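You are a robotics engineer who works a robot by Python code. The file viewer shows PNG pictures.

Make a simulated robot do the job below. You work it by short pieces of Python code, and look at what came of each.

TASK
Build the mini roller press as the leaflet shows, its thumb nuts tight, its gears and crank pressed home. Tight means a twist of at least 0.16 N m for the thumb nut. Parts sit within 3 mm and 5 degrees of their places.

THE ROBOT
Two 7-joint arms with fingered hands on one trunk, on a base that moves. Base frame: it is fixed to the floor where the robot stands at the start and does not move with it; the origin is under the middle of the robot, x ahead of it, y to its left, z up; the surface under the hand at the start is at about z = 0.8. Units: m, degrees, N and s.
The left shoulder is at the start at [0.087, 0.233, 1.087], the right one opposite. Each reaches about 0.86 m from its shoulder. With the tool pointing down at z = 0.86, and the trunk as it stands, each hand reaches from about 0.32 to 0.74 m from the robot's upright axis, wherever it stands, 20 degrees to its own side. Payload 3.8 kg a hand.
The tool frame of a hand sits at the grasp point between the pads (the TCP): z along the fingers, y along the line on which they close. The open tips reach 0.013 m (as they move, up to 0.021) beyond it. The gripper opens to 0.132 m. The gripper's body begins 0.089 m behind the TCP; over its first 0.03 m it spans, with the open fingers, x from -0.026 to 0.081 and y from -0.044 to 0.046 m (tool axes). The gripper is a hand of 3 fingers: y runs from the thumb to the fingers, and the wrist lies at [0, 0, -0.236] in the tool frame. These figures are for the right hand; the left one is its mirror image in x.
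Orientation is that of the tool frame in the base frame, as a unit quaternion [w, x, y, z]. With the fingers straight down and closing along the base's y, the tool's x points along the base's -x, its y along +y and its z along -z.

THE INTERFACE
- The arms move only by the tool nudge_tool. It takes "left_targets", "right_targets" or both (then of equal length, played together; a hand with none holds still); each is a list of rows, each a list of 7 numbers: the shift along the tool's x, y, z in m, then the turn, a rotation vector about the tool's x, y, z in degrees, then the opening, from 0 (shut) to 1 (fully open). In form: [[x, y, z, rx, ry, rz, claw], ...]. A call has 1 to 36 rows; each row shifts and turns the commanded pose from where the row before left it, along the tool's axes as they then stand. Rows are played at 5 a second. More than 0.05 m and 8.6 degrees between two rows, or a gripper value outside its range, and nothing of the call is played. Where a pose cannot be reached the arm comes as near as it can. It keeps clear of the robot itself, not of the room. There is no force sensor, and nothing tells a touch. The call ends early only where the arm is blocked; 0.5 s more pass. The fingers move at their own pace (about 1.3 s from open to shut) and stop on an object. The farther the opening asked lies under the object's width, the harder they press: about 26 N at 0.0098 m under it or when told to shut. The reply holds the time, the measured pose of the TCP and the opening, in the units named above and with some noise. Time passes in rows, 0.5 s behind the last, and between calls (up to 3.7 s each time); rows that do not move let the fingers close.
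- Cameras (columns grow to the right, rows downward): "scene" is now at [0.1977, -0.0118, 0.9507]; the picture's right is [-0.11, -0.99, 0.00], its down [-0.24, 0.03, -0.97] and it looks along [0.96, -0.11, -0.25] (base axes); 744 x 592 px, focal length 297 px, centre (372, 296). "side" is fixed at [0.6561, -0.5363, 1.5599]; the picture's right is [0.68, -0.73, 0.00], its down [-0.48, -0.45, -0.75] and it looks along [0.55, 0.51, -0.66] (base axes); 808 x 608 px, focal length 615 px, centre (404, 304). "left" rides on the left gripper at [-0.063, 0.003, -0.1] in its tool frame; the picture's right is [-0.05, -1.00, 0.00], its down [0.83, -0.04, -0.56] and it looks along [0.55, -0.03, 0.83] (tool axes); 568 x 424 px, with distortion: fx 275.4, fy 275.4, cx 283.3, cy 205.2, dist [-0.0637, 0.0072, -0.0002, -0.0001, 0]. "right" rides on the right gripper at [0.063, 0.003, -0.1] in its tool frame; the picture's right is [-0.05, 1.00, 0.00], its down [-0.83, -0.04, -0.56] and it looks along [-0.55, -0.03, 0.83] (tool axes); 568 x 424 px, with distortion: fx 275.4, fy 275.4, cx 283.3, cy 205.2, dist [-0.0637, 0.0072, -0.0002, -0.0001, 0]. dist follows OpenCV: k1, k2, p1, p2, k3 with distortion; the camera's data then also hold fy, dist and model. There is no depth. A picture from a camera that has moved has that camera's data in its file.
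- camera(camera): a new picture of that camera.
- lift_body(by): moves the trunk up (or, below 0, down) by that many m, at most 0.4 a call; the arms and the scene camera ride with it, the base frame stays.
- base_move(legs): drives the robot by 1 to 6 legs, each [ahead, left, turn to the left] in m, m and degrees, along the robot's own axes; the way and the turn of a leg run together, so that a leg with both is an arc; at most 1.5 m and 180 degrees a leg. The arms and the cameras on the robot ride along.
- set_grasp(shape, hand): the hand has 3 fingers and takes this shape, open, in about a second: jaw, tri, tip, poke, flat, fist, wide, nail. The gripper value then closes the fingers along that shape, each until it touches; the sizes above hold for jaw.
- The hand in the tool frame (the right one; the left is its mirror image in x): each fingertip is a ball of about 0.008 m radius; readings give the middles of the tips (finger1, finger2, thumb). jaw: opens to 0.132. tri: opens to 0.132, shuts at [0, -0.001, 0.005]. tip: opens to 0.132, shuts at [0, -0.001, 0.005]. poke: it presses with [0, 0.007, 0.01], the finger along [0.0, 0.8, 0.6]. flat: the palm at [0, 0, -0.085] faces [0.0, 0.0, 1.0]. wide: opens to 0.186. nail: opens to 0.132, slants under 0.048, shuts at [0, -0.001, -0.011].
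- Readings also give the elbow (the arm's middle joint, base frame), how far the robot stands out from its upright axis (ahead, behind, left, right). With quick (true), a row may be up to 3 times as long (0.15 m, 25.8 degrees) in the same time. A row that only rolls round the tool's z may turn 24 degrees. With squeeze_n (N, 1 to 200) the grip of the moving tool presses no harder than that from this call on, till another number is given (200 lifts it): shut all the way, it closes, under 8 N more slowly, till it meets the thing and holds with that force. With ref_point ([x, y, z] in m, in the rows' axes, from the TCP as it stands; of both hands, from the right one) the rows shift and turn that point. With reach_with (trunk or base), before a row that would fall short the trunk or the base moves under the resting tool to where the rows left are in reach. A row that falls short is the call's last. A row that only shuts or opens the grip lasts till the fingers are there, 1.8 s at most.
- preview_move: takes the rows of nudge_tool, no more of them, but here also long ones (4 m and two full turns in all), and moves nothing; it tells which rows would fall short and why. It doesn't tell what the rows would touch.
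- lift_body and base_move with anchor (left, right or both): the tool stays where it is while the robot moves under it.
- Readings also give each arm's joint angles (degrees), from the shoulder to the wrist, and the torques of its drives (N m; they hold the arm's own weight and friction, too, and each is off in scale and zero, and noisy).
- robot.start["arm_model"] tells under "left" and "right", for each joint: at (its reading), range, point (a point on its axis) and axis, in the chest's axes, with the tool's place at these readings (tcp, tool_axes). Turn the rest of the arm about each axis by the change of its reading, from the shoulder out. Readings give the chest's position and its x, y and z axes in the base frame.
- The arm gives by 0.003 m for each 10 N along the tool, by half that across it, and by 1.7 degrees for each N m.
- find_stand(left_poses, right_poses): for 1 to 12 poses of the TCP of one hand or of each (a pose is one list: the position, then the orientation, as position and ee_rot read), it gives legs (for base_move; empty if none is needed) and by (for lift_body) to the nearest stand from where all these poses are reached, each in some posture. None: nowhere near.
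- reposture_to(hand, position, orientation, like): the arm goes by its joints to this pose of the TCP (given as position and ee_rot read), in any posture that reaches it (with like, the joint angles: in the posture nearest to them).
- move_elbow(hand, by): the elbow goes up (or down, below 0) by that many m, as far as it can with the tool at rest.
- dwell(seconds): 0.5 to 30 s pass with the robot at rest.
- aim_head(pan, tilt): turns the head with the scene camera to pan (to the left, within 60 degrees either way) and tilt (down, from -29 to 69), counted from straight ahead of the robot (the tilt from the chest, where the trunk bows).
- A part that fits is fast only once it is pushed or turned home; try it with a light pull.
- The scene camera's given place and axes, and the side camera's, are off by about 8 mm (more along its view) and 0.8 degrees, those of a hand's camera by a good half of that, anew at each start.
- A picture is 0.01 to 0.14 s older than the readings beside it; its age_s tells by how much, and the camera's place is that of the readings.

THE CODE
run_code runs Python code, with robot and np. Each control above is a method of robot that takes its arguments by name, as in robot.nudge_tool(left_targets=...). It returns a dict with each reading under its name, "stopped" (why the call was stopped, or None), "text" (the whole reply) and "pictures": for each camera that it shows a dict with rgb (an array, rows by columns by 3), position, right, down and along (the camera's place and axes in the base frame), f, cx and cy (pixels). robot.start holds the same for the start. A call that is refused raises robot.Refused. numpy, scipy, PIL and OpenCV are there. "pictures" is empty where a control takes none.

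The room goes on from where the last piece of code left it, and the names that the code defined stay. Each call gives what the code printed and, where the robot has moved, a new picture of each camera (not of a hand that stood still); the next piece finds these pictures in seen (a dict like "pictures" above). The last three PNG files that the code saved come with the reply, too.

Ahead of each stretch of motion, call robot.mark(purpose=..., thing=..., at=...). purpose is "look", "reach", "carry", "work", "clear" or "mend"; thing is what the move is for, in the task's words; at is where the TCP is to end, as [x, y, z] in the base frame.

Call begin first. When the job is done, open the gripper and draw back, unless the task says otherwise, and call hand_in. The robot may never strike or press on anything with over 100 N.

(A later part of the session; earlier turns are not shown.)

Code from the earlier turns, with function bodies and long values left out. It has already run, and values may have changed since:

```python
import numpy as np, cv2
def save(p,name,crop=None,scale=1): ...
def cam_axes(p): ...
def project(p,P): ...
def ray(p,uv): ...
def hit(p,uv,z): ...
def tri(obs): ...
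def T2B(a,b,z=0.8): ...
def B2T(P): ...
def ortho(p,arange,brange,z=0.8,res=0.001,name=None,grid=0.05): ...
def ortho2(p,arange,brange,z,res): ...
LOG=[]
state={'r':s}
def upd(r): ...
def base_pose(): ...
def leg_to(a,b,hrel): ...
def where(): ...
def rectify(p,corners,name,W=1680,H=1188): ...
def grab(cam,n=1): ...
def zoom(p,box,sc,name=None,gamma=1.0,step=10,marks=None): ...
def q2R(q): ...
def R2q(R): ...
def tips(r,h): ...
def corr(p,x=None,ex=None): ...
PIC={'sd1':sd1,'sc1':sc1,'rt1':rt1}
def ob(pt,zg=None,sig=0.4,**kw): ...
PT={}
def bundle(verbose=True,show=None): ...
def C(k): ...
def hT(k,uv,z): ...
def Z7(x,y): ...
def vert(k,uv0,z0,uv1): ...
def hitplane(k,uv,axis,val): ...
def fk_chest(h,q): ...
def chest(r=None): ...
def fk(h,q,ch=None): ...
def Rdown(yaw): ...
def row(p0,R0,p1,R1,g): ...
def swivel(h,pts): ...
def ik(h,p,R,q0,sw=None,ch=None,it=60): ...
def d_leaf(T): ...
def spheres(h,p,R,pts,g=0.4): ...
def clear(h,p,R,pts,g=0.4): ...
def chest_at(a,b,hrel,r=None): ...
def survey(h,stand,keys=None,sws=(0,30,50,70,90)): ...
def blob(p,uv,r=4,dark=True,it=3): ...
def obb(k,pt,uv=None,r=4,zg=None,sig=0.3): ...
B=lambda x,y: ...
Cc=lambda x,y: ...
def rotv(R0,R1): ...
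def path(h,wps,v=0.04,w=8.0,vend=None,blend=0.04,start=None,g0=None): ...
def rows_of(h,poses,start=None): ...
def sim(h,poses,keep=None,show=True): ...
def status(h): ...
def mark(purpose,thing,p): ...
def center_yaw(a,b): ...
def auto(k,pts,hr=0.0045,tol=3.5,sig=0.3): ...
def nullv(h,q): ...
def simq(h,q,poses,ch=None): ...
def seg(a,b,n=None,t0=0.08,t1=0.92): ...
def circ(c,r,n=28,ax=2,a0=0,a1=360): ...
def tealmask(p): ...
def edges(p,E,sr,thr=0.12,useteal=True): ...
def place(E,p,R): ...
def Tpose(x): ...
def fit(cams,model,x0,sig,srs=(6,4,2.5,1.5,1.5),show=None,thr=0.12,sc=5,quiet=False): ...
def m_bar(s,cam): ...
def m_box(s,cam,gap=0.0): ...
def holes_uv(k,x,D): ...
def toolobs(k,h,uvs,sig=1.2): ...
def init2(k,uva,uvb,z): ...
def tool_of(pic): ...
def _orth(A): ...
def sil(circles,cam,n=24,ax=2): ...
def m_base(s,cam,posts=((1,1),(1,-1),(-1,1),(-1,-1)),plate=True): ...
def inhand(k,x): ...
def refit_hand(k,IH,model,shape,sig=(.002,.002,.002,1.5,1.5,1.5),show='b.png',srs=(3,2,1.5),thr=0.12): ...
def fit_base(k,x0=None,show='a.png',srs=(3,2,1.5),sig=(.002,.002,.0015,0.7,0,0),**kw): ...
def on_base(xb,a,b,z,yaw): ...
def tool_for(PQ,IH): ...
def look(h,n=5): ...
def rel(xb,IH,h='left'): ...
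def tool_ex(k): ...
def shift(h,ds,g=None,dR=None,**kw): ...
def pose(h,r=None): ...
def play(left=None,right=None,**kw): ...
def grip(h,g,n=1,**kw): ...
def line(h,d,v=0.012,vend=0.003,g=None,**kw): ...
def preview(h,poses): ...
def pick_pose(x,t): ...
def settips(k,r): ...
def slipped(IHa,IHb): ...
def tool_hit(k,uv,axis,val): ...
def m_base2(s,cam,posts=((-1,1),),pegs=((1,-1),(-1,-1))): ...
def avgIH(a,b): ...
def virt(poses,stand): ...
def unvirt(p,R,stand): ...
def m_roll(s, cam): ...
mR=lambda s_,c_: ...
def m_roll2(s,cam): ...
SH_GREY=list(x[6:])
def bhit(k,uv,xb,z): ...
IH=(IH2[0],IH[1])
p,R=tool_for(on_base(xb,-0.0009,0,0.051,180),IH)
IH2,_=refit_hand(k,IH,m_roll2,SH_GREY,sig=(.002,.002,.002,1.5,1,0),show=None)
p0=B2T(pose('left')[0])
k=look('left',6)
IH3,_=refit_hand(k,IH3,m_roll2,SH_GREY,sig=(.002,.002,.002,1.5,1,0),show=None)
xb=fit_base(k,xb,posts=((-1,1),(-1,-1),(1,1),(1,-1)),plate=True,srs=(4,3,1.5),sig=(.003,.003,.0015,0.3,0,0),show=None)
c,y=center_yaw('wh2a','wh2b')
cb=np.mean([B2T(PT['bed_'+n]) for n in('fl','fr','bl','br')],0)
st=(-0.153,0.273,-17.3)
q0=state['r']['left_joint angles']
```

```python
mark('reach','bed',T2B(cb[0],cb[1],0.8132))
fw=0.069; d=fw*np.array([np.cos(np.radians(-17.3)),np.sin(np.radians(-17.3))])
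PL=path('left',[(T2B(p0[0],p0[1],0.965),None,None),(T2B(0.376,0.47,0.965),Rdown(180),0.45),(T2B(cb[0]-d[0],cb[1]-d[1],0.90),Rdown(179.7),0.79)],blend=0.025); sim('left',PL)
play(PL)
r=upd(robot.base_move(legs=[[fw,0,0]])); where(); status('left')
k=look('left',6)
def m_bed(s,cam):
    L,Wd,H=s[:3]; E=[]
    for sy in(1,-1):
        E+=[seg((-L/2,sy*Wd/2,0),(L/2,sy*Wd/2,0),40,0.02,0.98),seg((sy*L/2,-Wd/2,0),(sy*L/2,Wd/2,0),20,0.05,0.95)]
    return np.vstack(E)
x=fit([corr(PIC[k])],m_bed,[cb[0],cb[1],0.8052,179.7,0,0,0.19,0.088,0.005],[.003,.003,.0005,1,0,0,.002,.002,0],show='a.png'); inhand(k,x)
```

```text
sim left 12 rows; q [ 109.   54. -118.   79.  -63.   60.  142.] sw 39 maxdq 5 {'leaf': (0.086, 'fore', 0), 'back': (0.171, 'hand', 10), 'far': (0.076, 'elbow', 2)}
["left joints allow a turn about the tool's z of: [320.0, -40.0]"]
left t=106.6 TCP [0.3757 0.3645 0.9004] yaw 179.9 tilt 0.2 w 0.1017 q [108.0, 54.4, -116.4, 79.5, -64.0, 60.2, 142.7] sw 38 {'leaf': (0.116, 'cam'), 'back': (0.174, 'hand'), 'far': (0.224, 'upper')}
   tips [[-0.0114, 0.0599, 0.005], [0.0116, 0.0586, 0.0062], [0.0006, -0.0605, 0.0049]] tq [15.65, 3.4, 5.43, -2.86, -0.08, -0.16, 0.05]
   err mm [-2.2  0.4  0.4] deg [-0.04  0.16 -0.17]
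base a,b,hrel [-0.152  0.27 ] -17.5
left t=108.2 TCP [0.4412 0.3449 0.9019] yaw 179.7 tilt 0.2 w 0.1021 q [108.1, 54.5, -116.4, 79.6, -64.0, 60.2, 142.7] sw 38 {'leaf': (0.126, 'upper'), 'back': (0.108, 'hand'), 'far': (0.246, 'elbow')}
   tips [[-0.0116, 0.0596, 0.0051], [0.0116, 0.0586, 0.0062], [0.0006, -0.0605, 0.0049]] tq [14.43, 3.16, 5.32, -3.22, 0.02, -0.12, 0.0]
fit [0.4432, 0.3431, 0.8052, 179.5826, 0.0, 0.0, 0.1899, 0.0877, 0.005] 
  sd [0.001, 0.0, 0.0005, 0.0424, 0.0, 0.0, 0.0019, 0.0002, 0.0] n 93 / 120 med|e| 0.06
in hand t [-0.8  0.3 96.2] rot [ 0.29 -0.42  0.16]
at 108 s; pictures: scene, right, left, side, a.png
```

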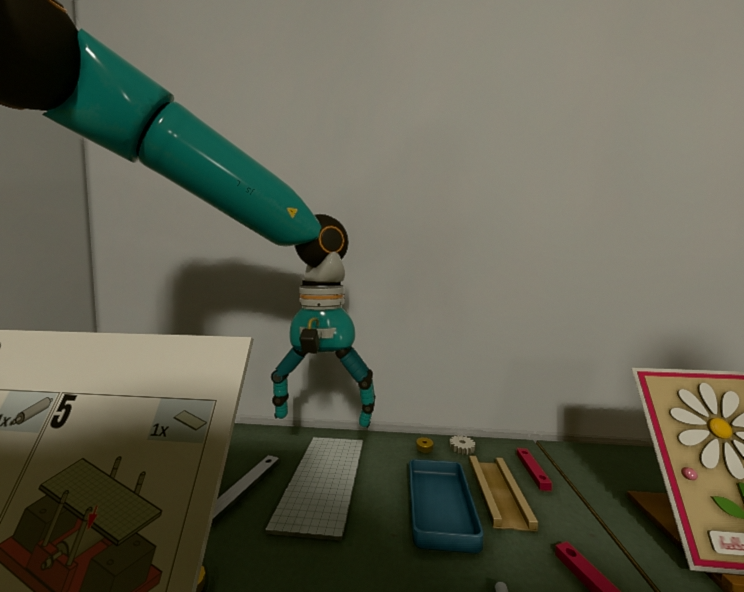

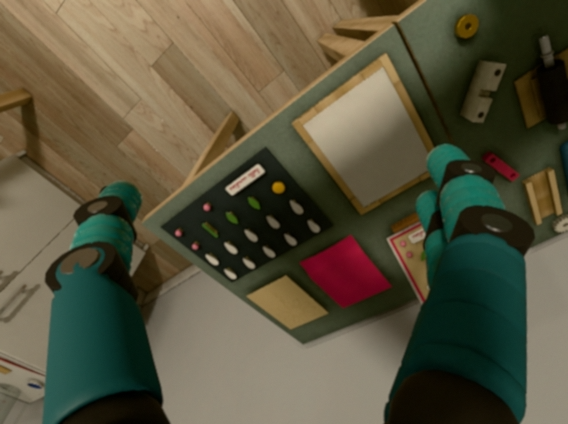

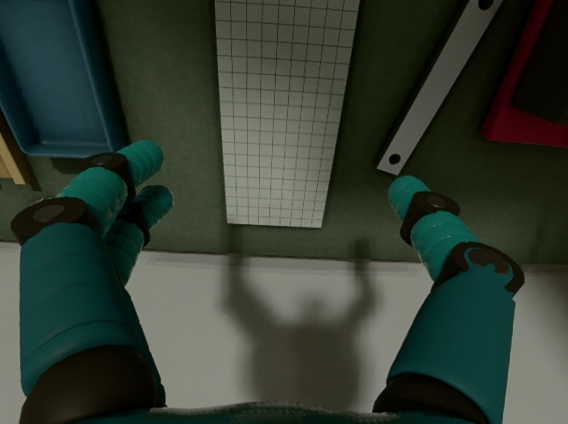

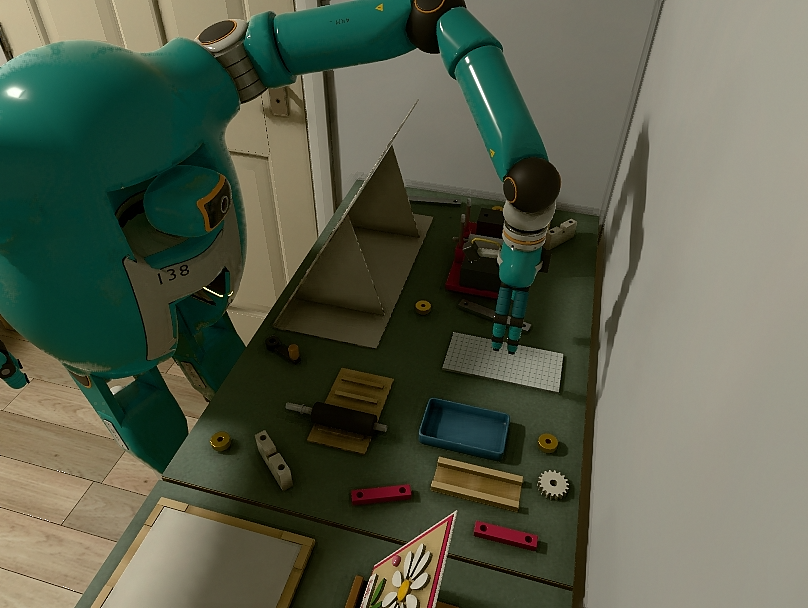

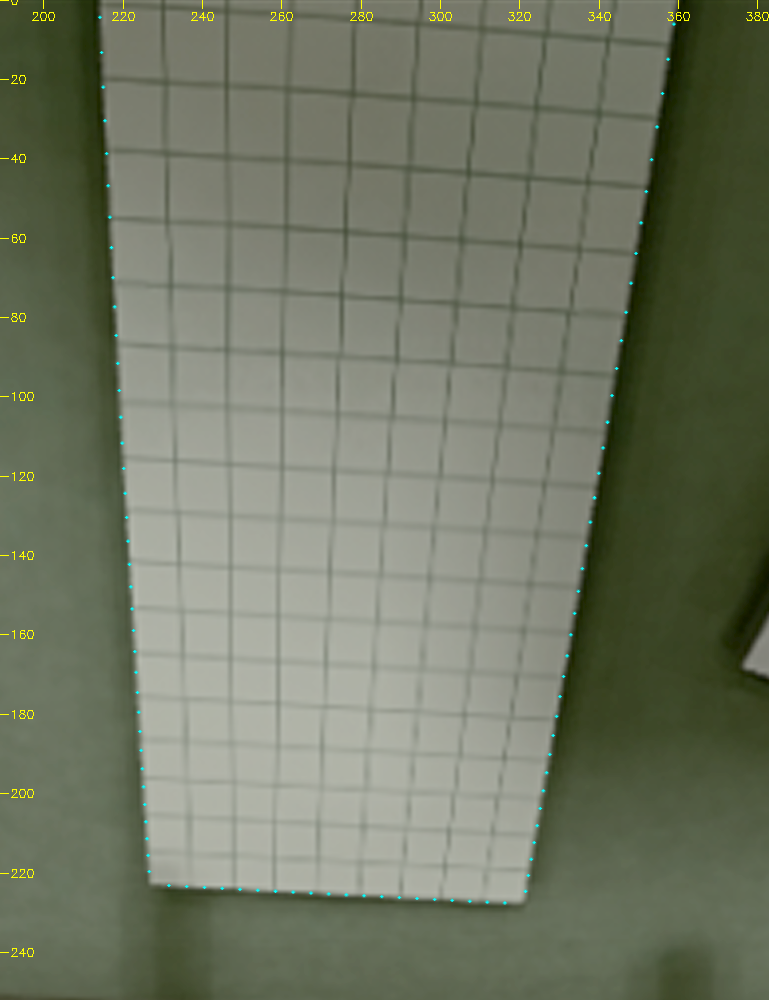

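```python
SH_BED=[0.19,0.0878,0.005]
p,R=pick_pose(x,(0,0.0,0.0093))
play(path('left',[(p+[0,0,0.04],R,None),(p,R,None)],v=0.022,vend=0.003,blend=0.015))
k=look('left',6)
x=fit([corr(PIC[k])],m_bed,list(x[:6])+SH_BED,[.003,.003,.002,1,0.3,0.3,0,0,0],srs=(8,5,3,1.5),show='a.png'); IH=inhand(k,x)
zoom(grab('scene',4),(240,440,400,560),8,'b.png',0.6);
```

```text
["left joints allow a turn about the tool's z of: [310.0, -40.0]"]
left t=109.8 TCP [0.4429 0.3438 0.8146] yaw 179.7 tilt 0.0 w 0.1021 q [99.0, 48.9, -117.2, 74.2, -66.6, 53.0, 142.5] sw 40 {'leaf': (0.087, 'upper'), 'back': (0.106, 'hand'), 'far': (0.254, 'upper')}
   tips [[-0.0116, 0.0596, 0.0051], [0.0116, 0.0586, 0.0062], [0.0006, -0.0605, 0.0049]] tq [15.75, 4.28, 4.79, -2.46, -0.05, -0.15, 0.05]
   err mm [-0.3  0.6  0.1] deg [ 0.    0.   -0.13]
fit [0.4443, 0.3441, 0.8057, 179.6289, 0.1297, 0.0853, 0.19, 0.0878, 0.005] 
  sd [0.0002, 0.0001, 0.0001, 0.0296, 0.0756, 0.155, 0.0, 0.0, 0.0] n 91 / 120 med|e| 0.06
in hand t [-0.1 -0.1  9.5] rot [-0.02 -0.16  0.16]
at 110 s; pictures: scene, left, side, a.png, b.png
```

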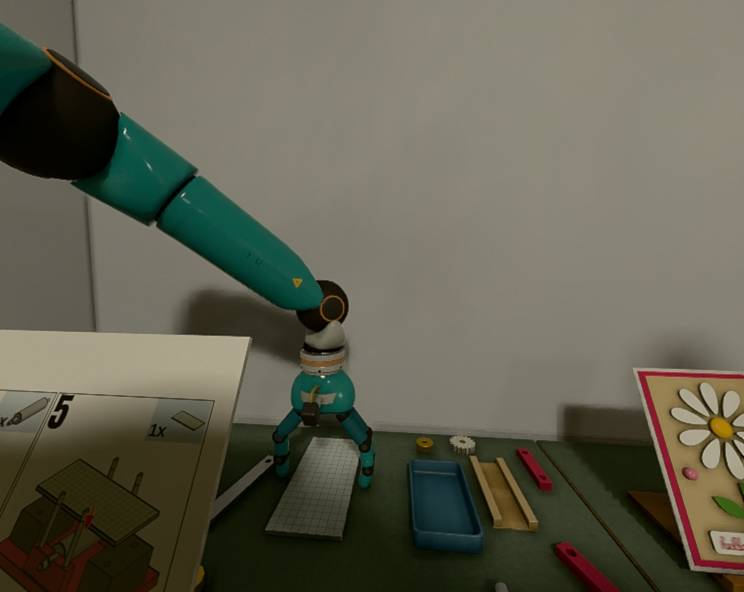

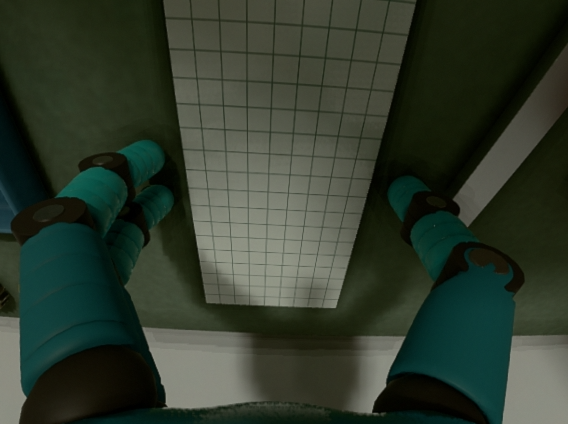

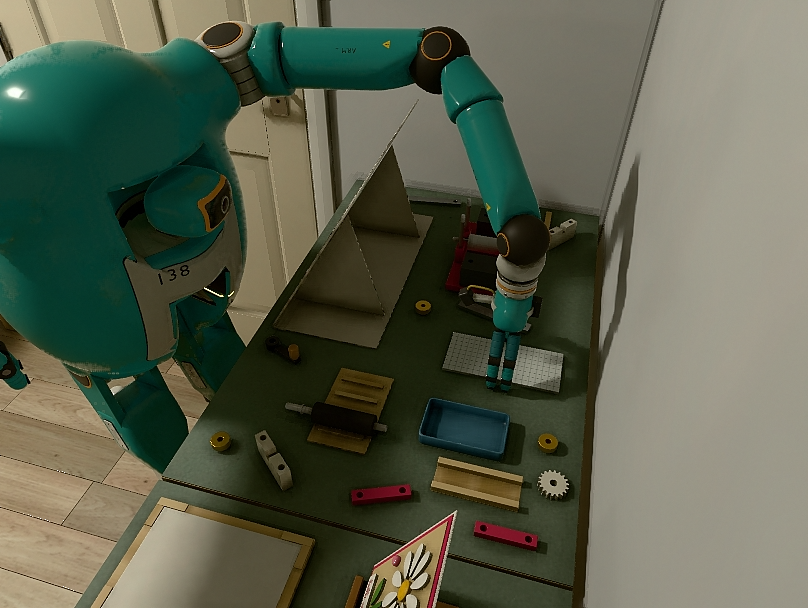

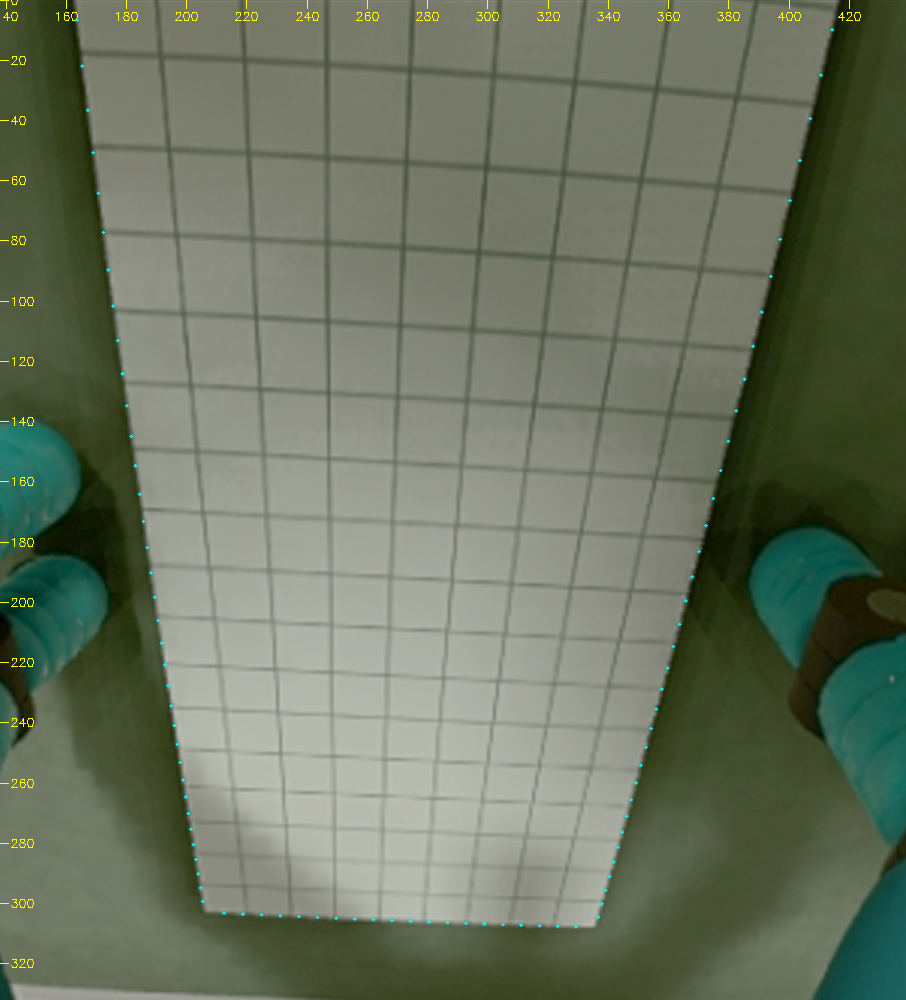

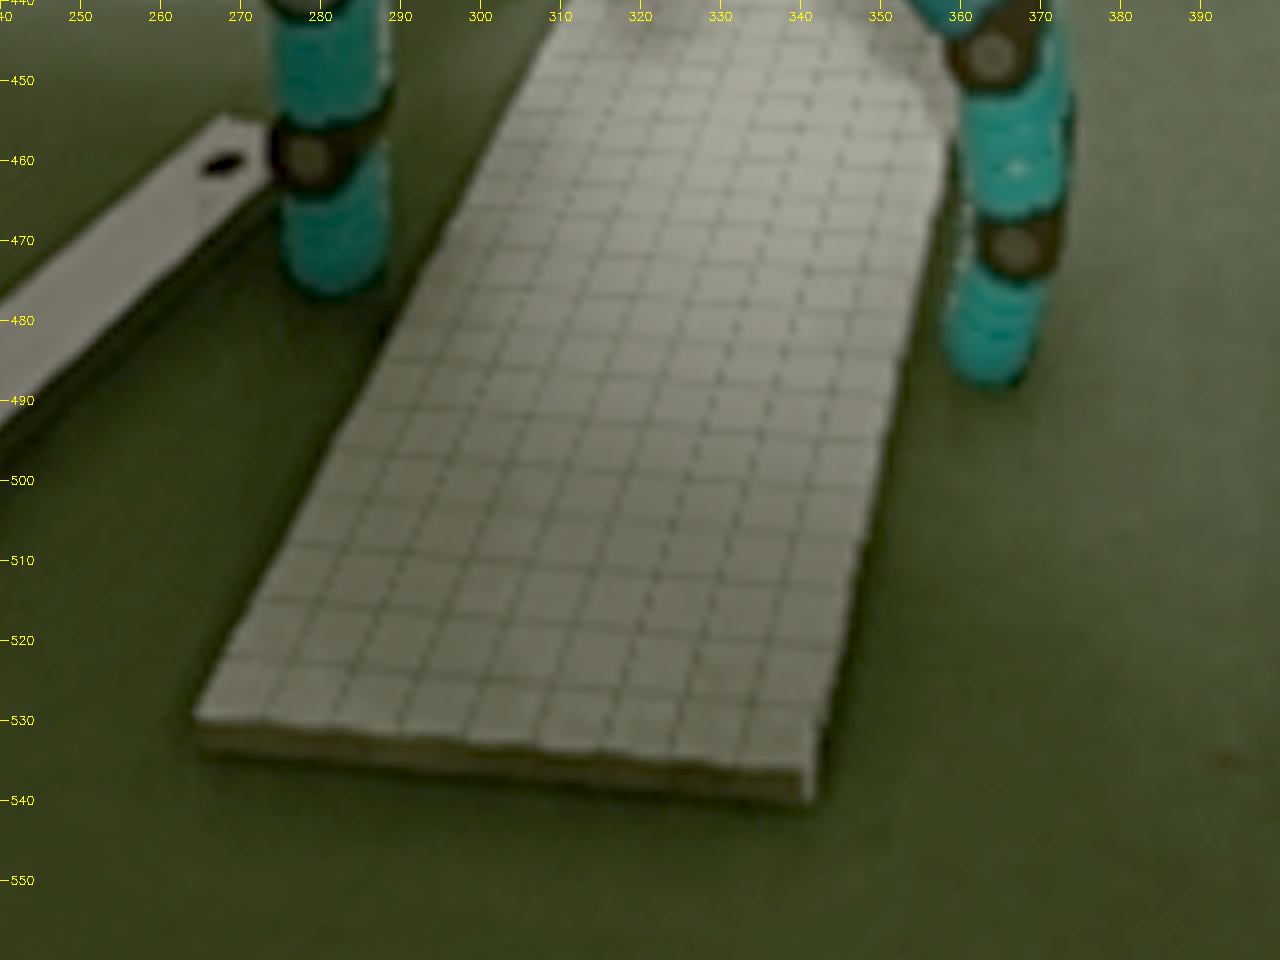

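```python
shift('left',[(0,0,-0.0012),(0,0,-0.001)])
grip('left',0.0,squeeze_n=14)
mark('carry','bed',T2B(0.375,0.6097,0.8705))
shift('left',[(0,0,0.003),(0,0,0.005),(0,0,0.008),(0,0,0.008),(0,0,0.006)])
k=look('left',6); IH2,_=refit_hand(k,IH,m_bed,SH_BED,sig=(.003,.003,.003,2,2,2),show='a.png',srs=(10,6,3,1.5))
```

```text
["left joints allow a turn about the tool's z of: [310.0, -40.0]"]
left t=110.3 TCP [0.4427 0.3434 0.8126] yaw 179.7 tilt 0.2 w 0.1021 q [98.8, 48.9, -117.2, 74.1, -66.6, 52.8, 142.4] sw 40 {'leaf': (0.087, 'upper'), 'back': (0.107, 'hand'), 'far': (0.254, 'upper')}
   tips [[-0.0116, 0.0596, 0.0051], [0.0125, 0.0603, 0.0069], [0.0006, -0.0605, 0.0049]] tq [14.03, 3.53, 4.59, -2.99, -0.05, -0.27, 0.02]
   err mm [-1.6 -0.6 -0.4] deg [ 0.03 -0.13  0.08]
["left joints allow a turn about the tool's z of: [310.0, -40.0]"]
left t=111.0 TCP [0.4407 0.3436 0.814 ] yaw 179.7 tilt 0.2 w 0.0918 q [98.7, 48.6, -116.9, 73.4, -66.1, 53.5, 141.8] sw 40 {'leaf': (0.086, 'upper'), 'back': (0.107, 'fore'), 'far': (0.254, 'upper')}
   tips [[-0.0109, 0.0536, 0.0055], [0.0114, 0.0537, 0.0051], [0.0001, -0.0549, 0.004]] tq [14.2, 4.25, 3.9, -2.49, -0.09, 0.13, -0.02]
   err mm [-3.2 -0.3  1.1] deg [-0.06 -0.45  0.06]
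["left joints allow a turn about the tool's z of: [310.0, -40.0]"]
left t=112.5 TCP [0.441  0.3433 0.8416] yaw 179.8 tilt 0.3 w 0.0562 q [101.7, 50.6, -116.6, 75.8, -65.7, 56.0, 142.4] sw 39 {'leaf': (0.099, 'upper'), 'back': (0.107, 'hand'), 'far': (0.255, 'upper')}
   tips [[-0.0123, 0.0343, 0.0046], [0.0115, 0.0339, 0.0049], [-0.0003, -0.0391, 0.0044]] tq [15.58, 4.28, 5.2, -2.78, 0.03, 0.04, 0.01]
   err mm [-2.1 -0.5 -1.6] deg [ 0.15 -0.46 -0.02]
fit [0.4474, 0.3456, 0.8233, 182.2016, 3.4722, -1.8146, 0.19, 0.0878, 0.005] 
  sd [0.0006, 0.0001, 0.0002, 0.0726, 0.2151, 0.2069, 0.0, 0.0, 0.0] n 68 / 120 med|e| 0.52
in hand t [ 3.8 -1.8 19.5] rot [ 1.77  3.71 -2.55]
at 113 s; pictures: scene, left, side, a.png
```

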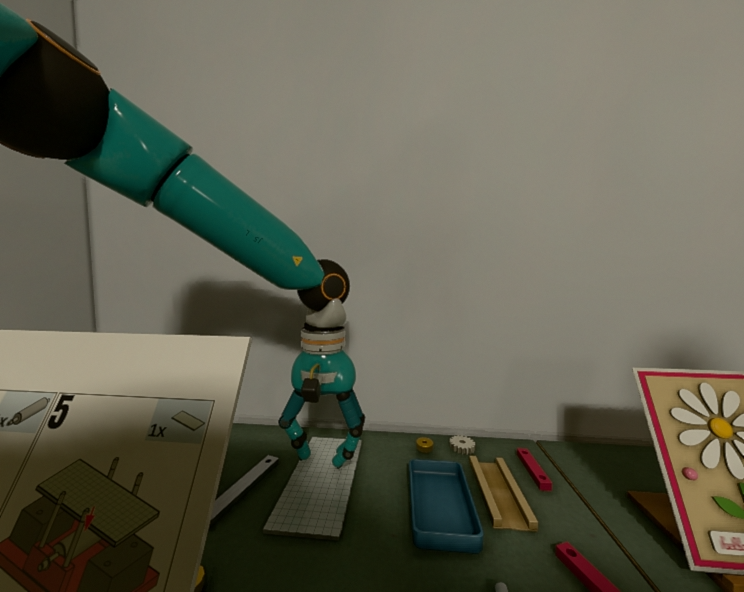

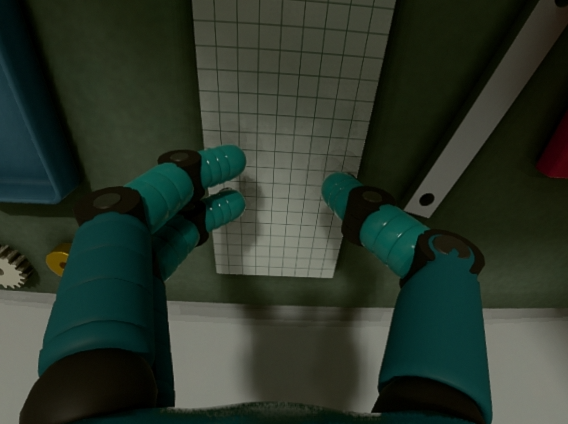

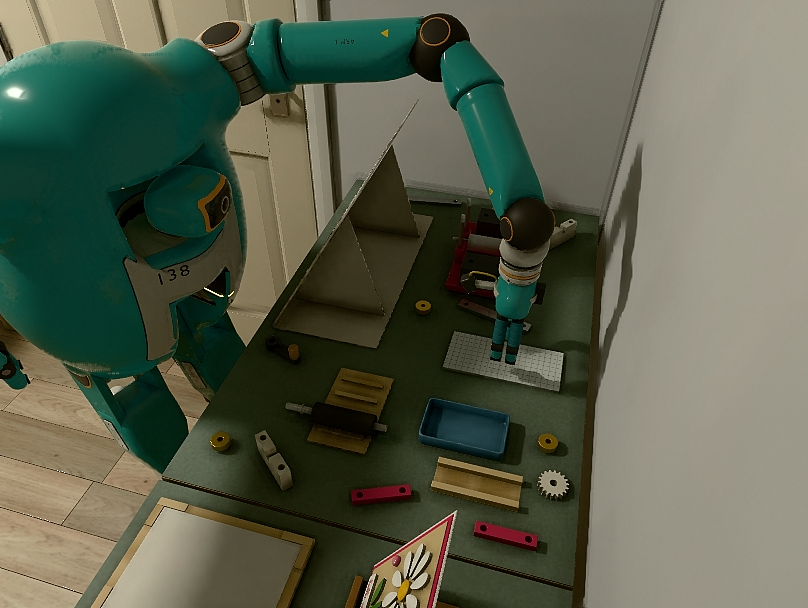

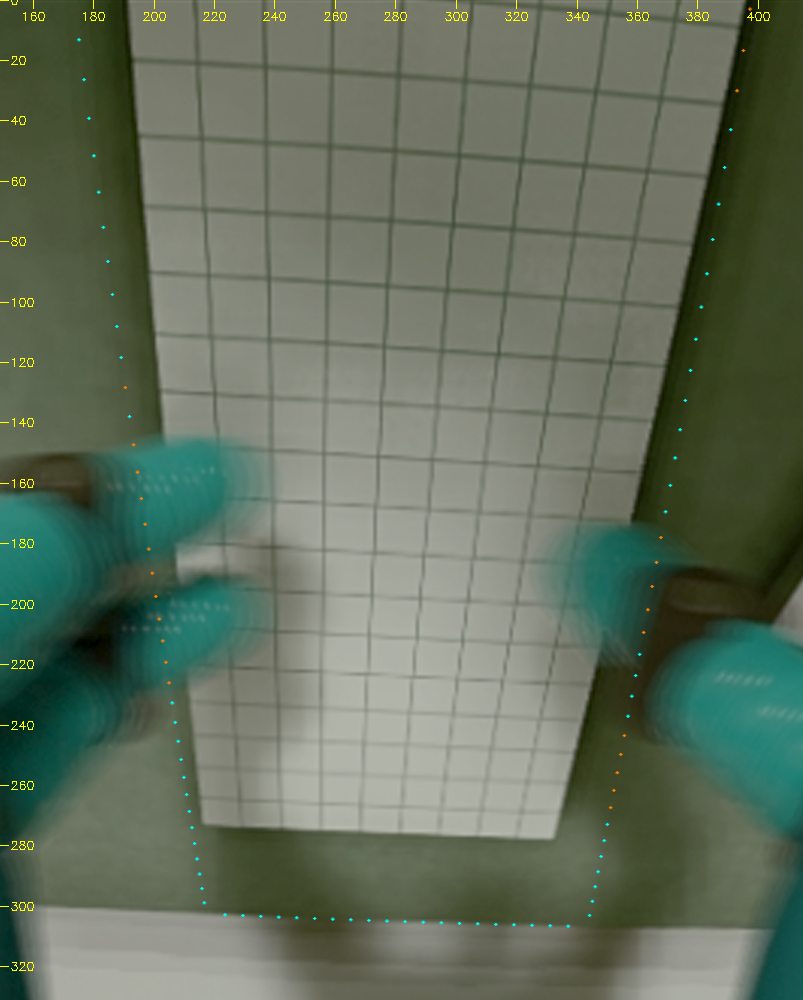

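```python
for r_ in LOG[-4:]:
    print(r_['time'],B2T(fk('left',r_['left_joint angles'],chest(LOG[-4]))[0]).round(4),r_['left_width'])
PIC['sc40']=grab('scene',6)
print(vert('sc40',(265,534.3),0.8003,(264.3,529.8)))
zoom(PIC['sc40'],(255,515,350,550),14,'b.png',0.6,step=5)
k=look('left',3)
x=fit([corr(PIC[k])],m_bed,[0.444,0.346,0.8054,179.2,0,0]+SH_BED,[.003,.003,.001,1,0,0,0,0,0],srs=(10,6,3,1.5),show='a.png'); inhand(k,x)
```

```text
109.8 [0.441  0.3431 0.8135] 0.1021
110.3 [0.4411 0.3437 0.8119] 0.1021
111.0 [0.4415 0.3425 0.8128] 0.0918
112.5 [0.4407 0.343  0.841 ] 0.0562
(array([0.3484, 0.3886, 0.8003]), np.float64(0.8058), np.float64(0.58))
fit [0.4436, 0.3459, 0.8057, 179.4377, 0.0, 0.0, 0.19, 0.0878, 0.005] 
  sd [0.0002, 0.0, 0.0001, 0.0467, 0.0, 0.0, 0.0, 0.0, 0.0] n 64 / 120 med|e| 0.08
in hand t [ 0.1 -2.1 37. ] rot [-0.12  0.29  0.26]
at 114 s; pictures: b.png, a.png
```

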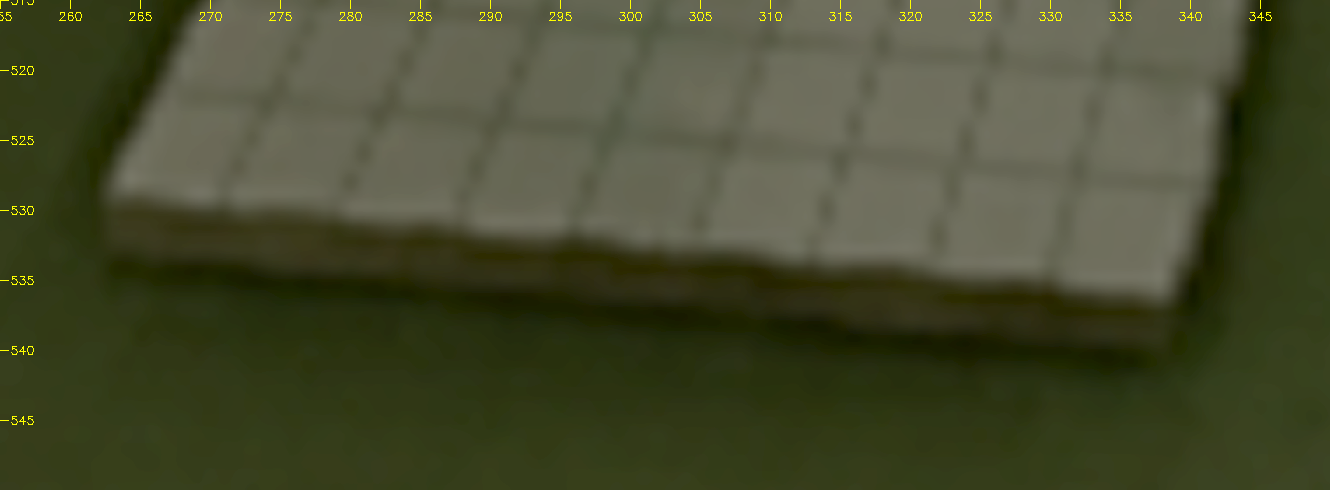

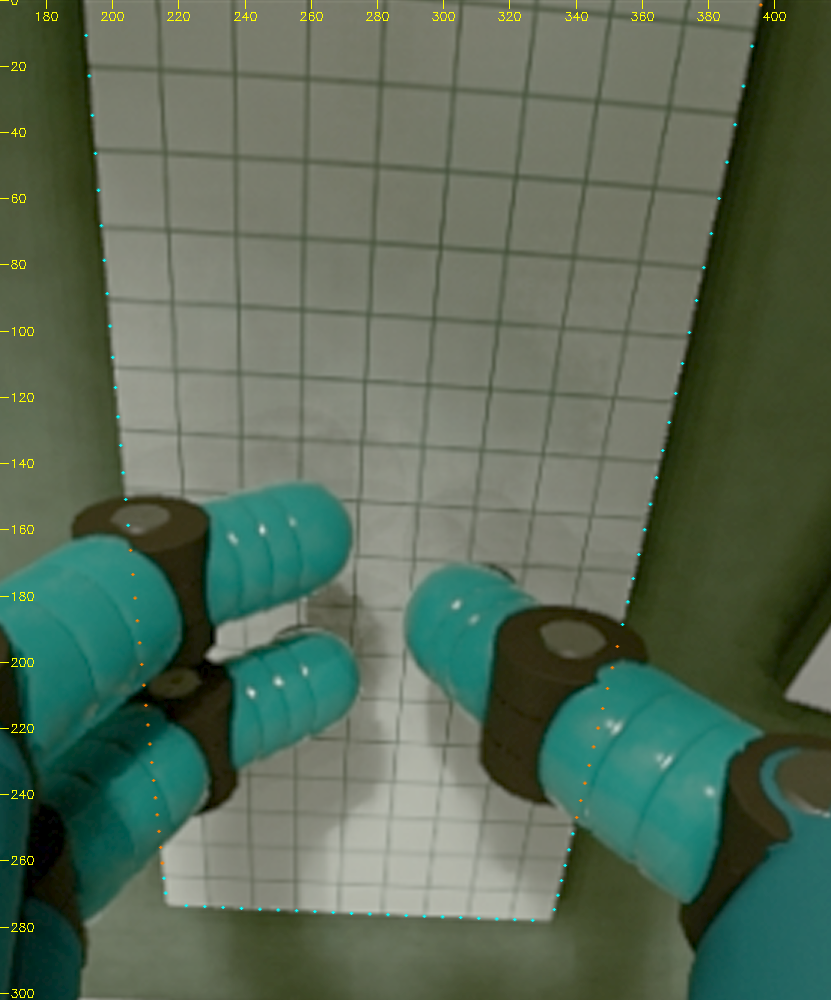

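```python
mark('mend','bed',T2B(x[0],x[1],0.814))
grip('left',0.725,squeeze_n=7)
p,R=pick_pose(x,(0,0.0,0.0086))
play(path('left',[(p+[0,0,0.015],R,None),(p,R,None)],v=0.008,vend=0.002,blend=0.005))
k=look('left',3)
x=fit([corr(PIC[k])],m_bed,list(x[:6])+SH_BED,[.003,.003,.002,1,0.3,0.3,0,0,0],srs=(8,5,3,1.5),show='a.png'); IH=inhand(k,x)
```

```text
["left joints allow a turn about the tool's z of: [310.0, -40.0]"]
left t=115.6 TCP [0.441  0.3433 0.8414] yaw 179.8 tilt 0.3 w 0.0949 q [101.7, 50.6, -116.6, 75.7, -65.7, 56.0, 142.4] sw 39 {'leaf': (0.099, 'upper'), 'back': (0.107, 'fore'), 'far': (0.255, 'upper')}
   tips [[-0.012, 0.0558, 0.0045], [0.0124, 0.0546, 0.0054], [0.0005, -0.0567, 0.0037]] tq [15.44, 4.0, 5.07, -2.92, 0.01, -0.04, 0.0]
   err mm [-2.6 -0.4 -1.3] deg [-0.04 -0.03 -0.07]
["left joints allow a turn about the tool's z of: [310.0, -40.0]"]
left t=117.1 TCP [0.4412 0.3459 0.8141] yaw 179.2 tilt 0.2 w 0.095 q [98.8, 49.0, -116.9, 74.0, -66.9, 53.4, 141.9] sw 40 {'leaf': (0.087, 'upper'), 'back': (0.108, 'fore'), 'far': (0.254, 'upper')}
   tips [[-0.012, 0.0558, 0.0045], [0.0124, 0.0546, 0.0054], [0.0005, -0.0567, 0.0037]] tq [14.98, 4.76, 4.77, -2.54, -0.08, -0.2, -0.01]
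   err mm [-2.4  0.  -0.2] deg [0.12 0.2  0.24]
fit [0.444, 0.3469, 0.8044, 179.387, 0.0008, 0.1259, 0.19, 0.0878, 0.005] 
  sd [0.0002, 0.0001, 0.0001, 0.0297, 0.0751, 0.1602, 0.0, 0.0, 0.0] n 91 / 120 med|e| 0.07
in hand t [-0.5 -0.1  9.3] rot [-0.23 -0.17 -0.22]
at 117 s; pictures: scene, left, side, a.png
```

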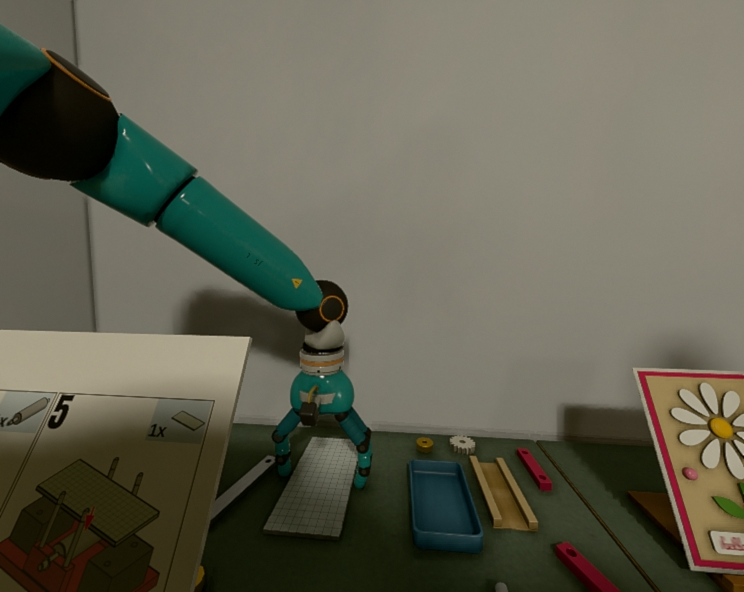

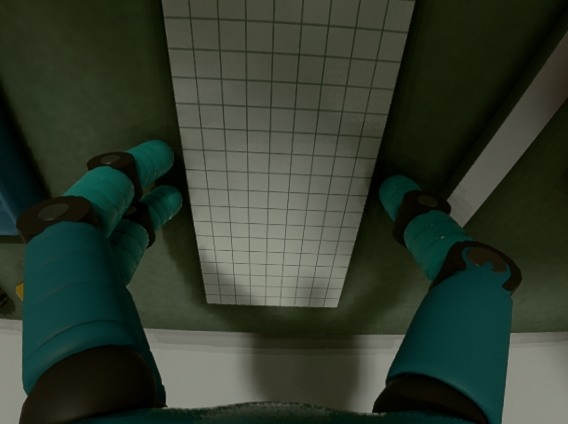

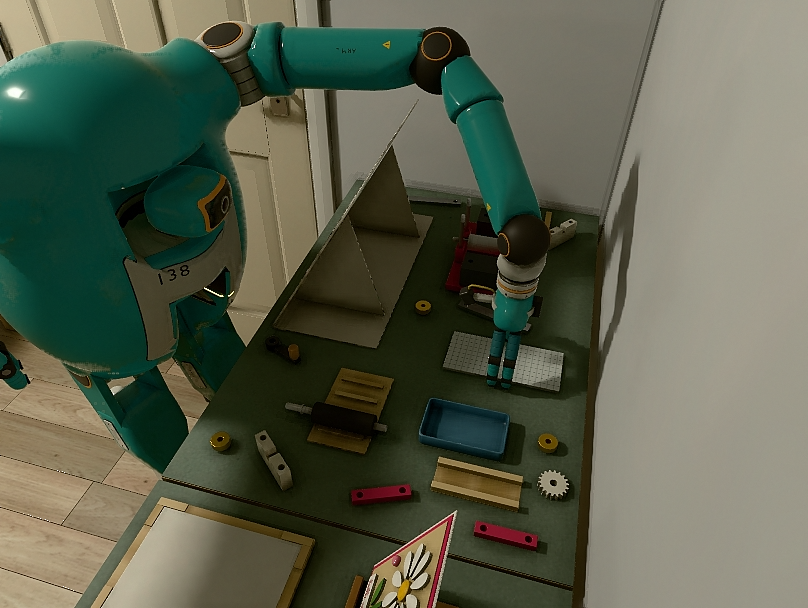

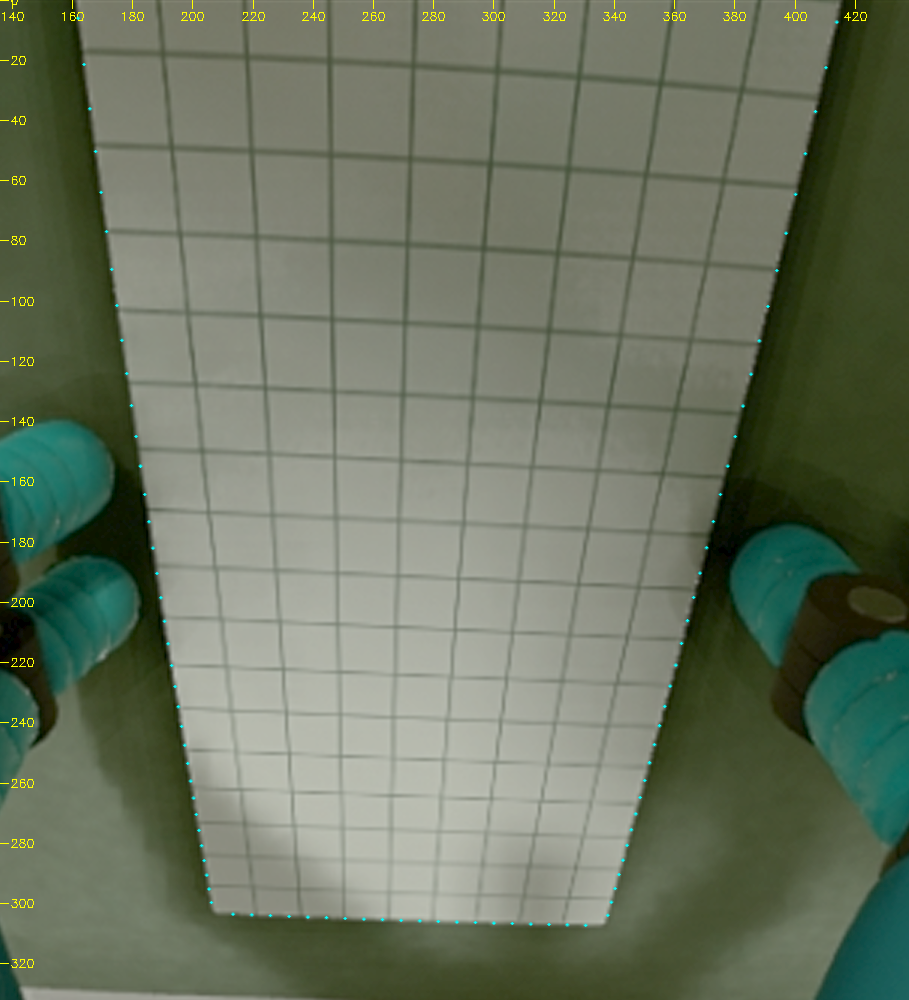

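```python
p,R=pose('left'); play([(p-[0,0,0.001],R,0.725),(p-[0,0,0.001],R,0.0),(p-[0,0,0.001],R,0.0)],squeeze_n=7)
k=look('left',3)
x=fit([corr(PIC[k])],m_bed,list(x[:6])+SH_BED,[.003,.003,.002,1,0.3,0.3,0,0,0],srs=(8,5,3,1.5),show='a.png'); IH=inhand(k,x)
```

```text
["left joints allow a turn about the tool's z of: [310.0, -40.0]"]
left t=119.1 TCP [0.4411 0.3464 0.8138] yaw 179.2 tilt 0.2 w 0.0782 q [98.8, 49.1, -116.9, 74.1, -67.0, 53.3, 141.9] sw 40 {'leaf': (0.087, 'upper'), 'back': (0.108, 'fore'), 'far': (0.254, 'upper')}
   tips [[-0.0122, 0.0458, 0.0048], [0.0119, 0.0459, 0.005], [-0.0005, -0.0527, 0.004]] tq [14.75, 3.52, 4.11, -2.62, -0.02, 0.05, 0.06]
   err mm [-3.3 -0.4  1.1] deg [ 0.02  0.03 -0.04]
fit [0.4459, 0.3499, 0.8071, 180.3515, -2.4862, -0.5461, 0.19, 0.0878, 0.005] 
  sd [0.0004, 0.0001, 0.0001, 0.0517, 0.1216, 0.1809, 0.0, 0.0, 0.0] n 75 / 120 med|e| 0.11
in hand t [ 1.5 -2.7  6.3] rot [ 0.47 -2.67 -1.13]
at 119 s; pictures: scene, left, side, a.png
```

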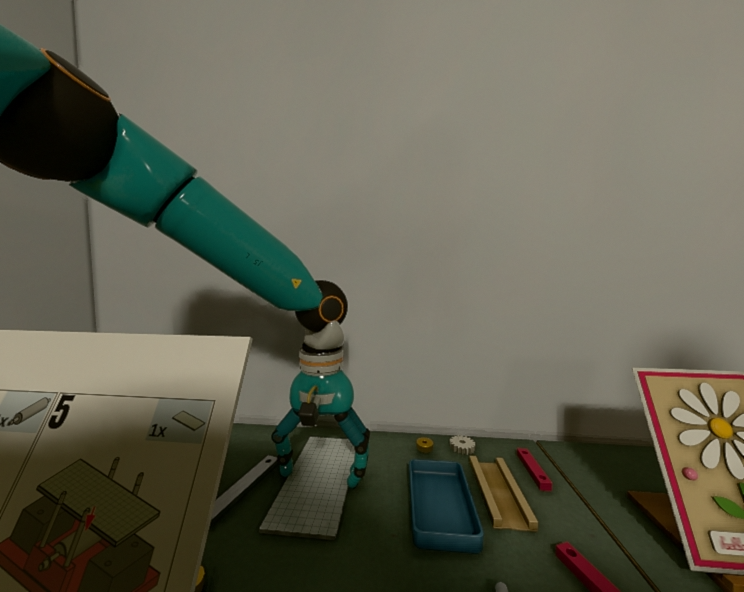

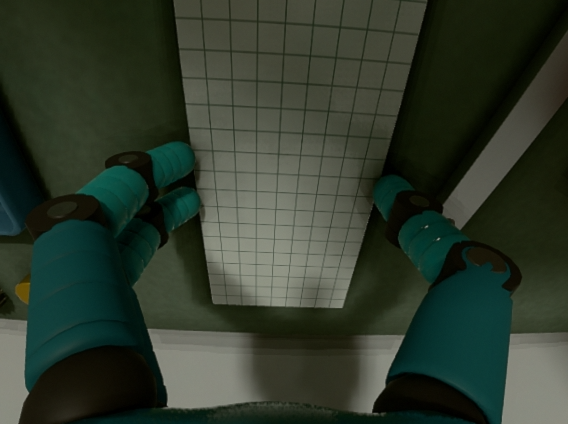

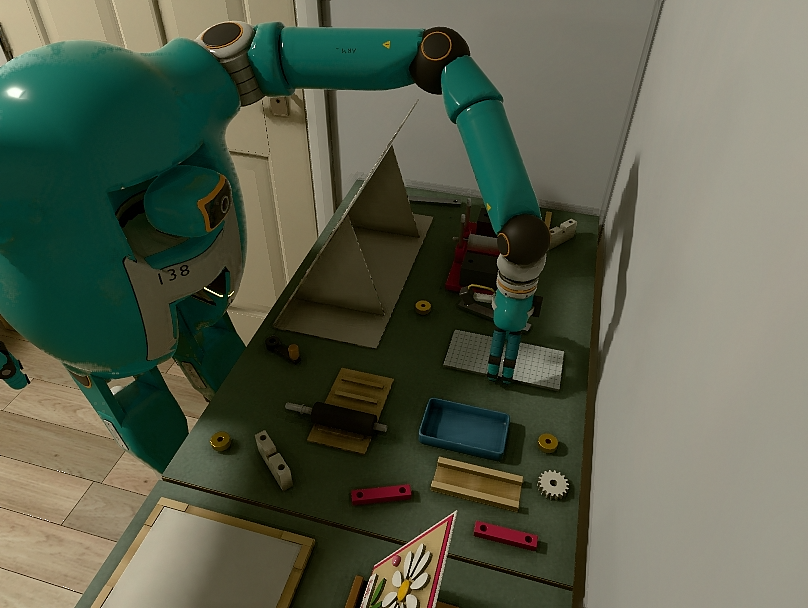

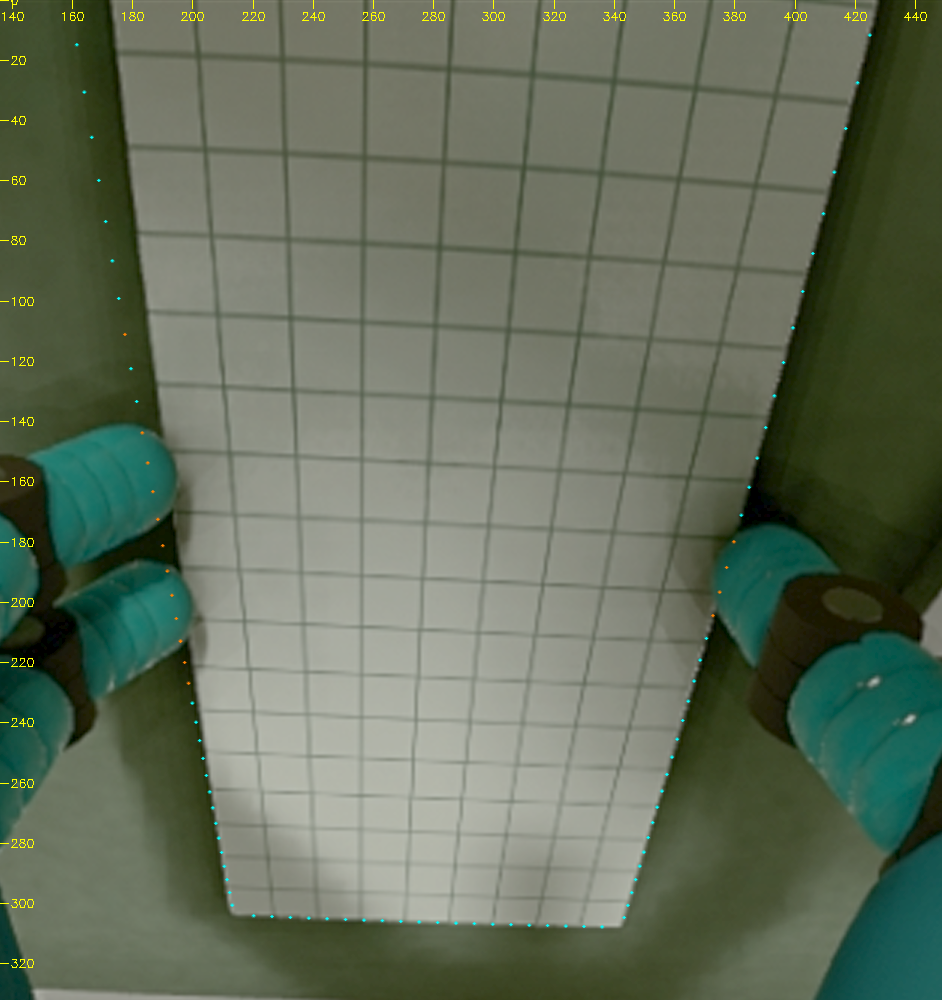

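```python
x=fit([corr(PIC[k])],m_bed,[0.444,0.3505,0.8045,179.4,0,0]+SH_BED,[.003,.003,.002,1,0.3,0.3,0,0,0],srs=(4,3,1.5),show='a.png'); IH=inhand(k,x)
for r_ in LOG[-3:]:
    print(r_['time'],B2T(fk('left',r_['left_joint angles'],chest(LOG[-3]))[0]).round(4),r_['left_width'])
zoom(grab('scene',4),(260,420,390,510),10,'b.png',0.6);
```

```text
fit [0.4438, 0.3514, 0.8044, 179.2712, 0.0427, 0.1376, 0.19, 0.0878, 0.005] 
  sd [0.0002, 0.0001, 0.0001, 0.0304, 0.0763, 0.1581, 0.0, 0.0, 0.0] n 80 / 120 med|e| 0.09
in hand t [-0.6 -4.1  9. ] rot [-0.19 -0.14 -0.06]
115.6 [0.4413 0.3433 0.8414] 0.0949
117.1 [0.4418 0.345  0.8137] 0.095
119.1 [0.442  0.3454 0.8138] 0.0782
at 119 s; pictures: a.png, b.png
```

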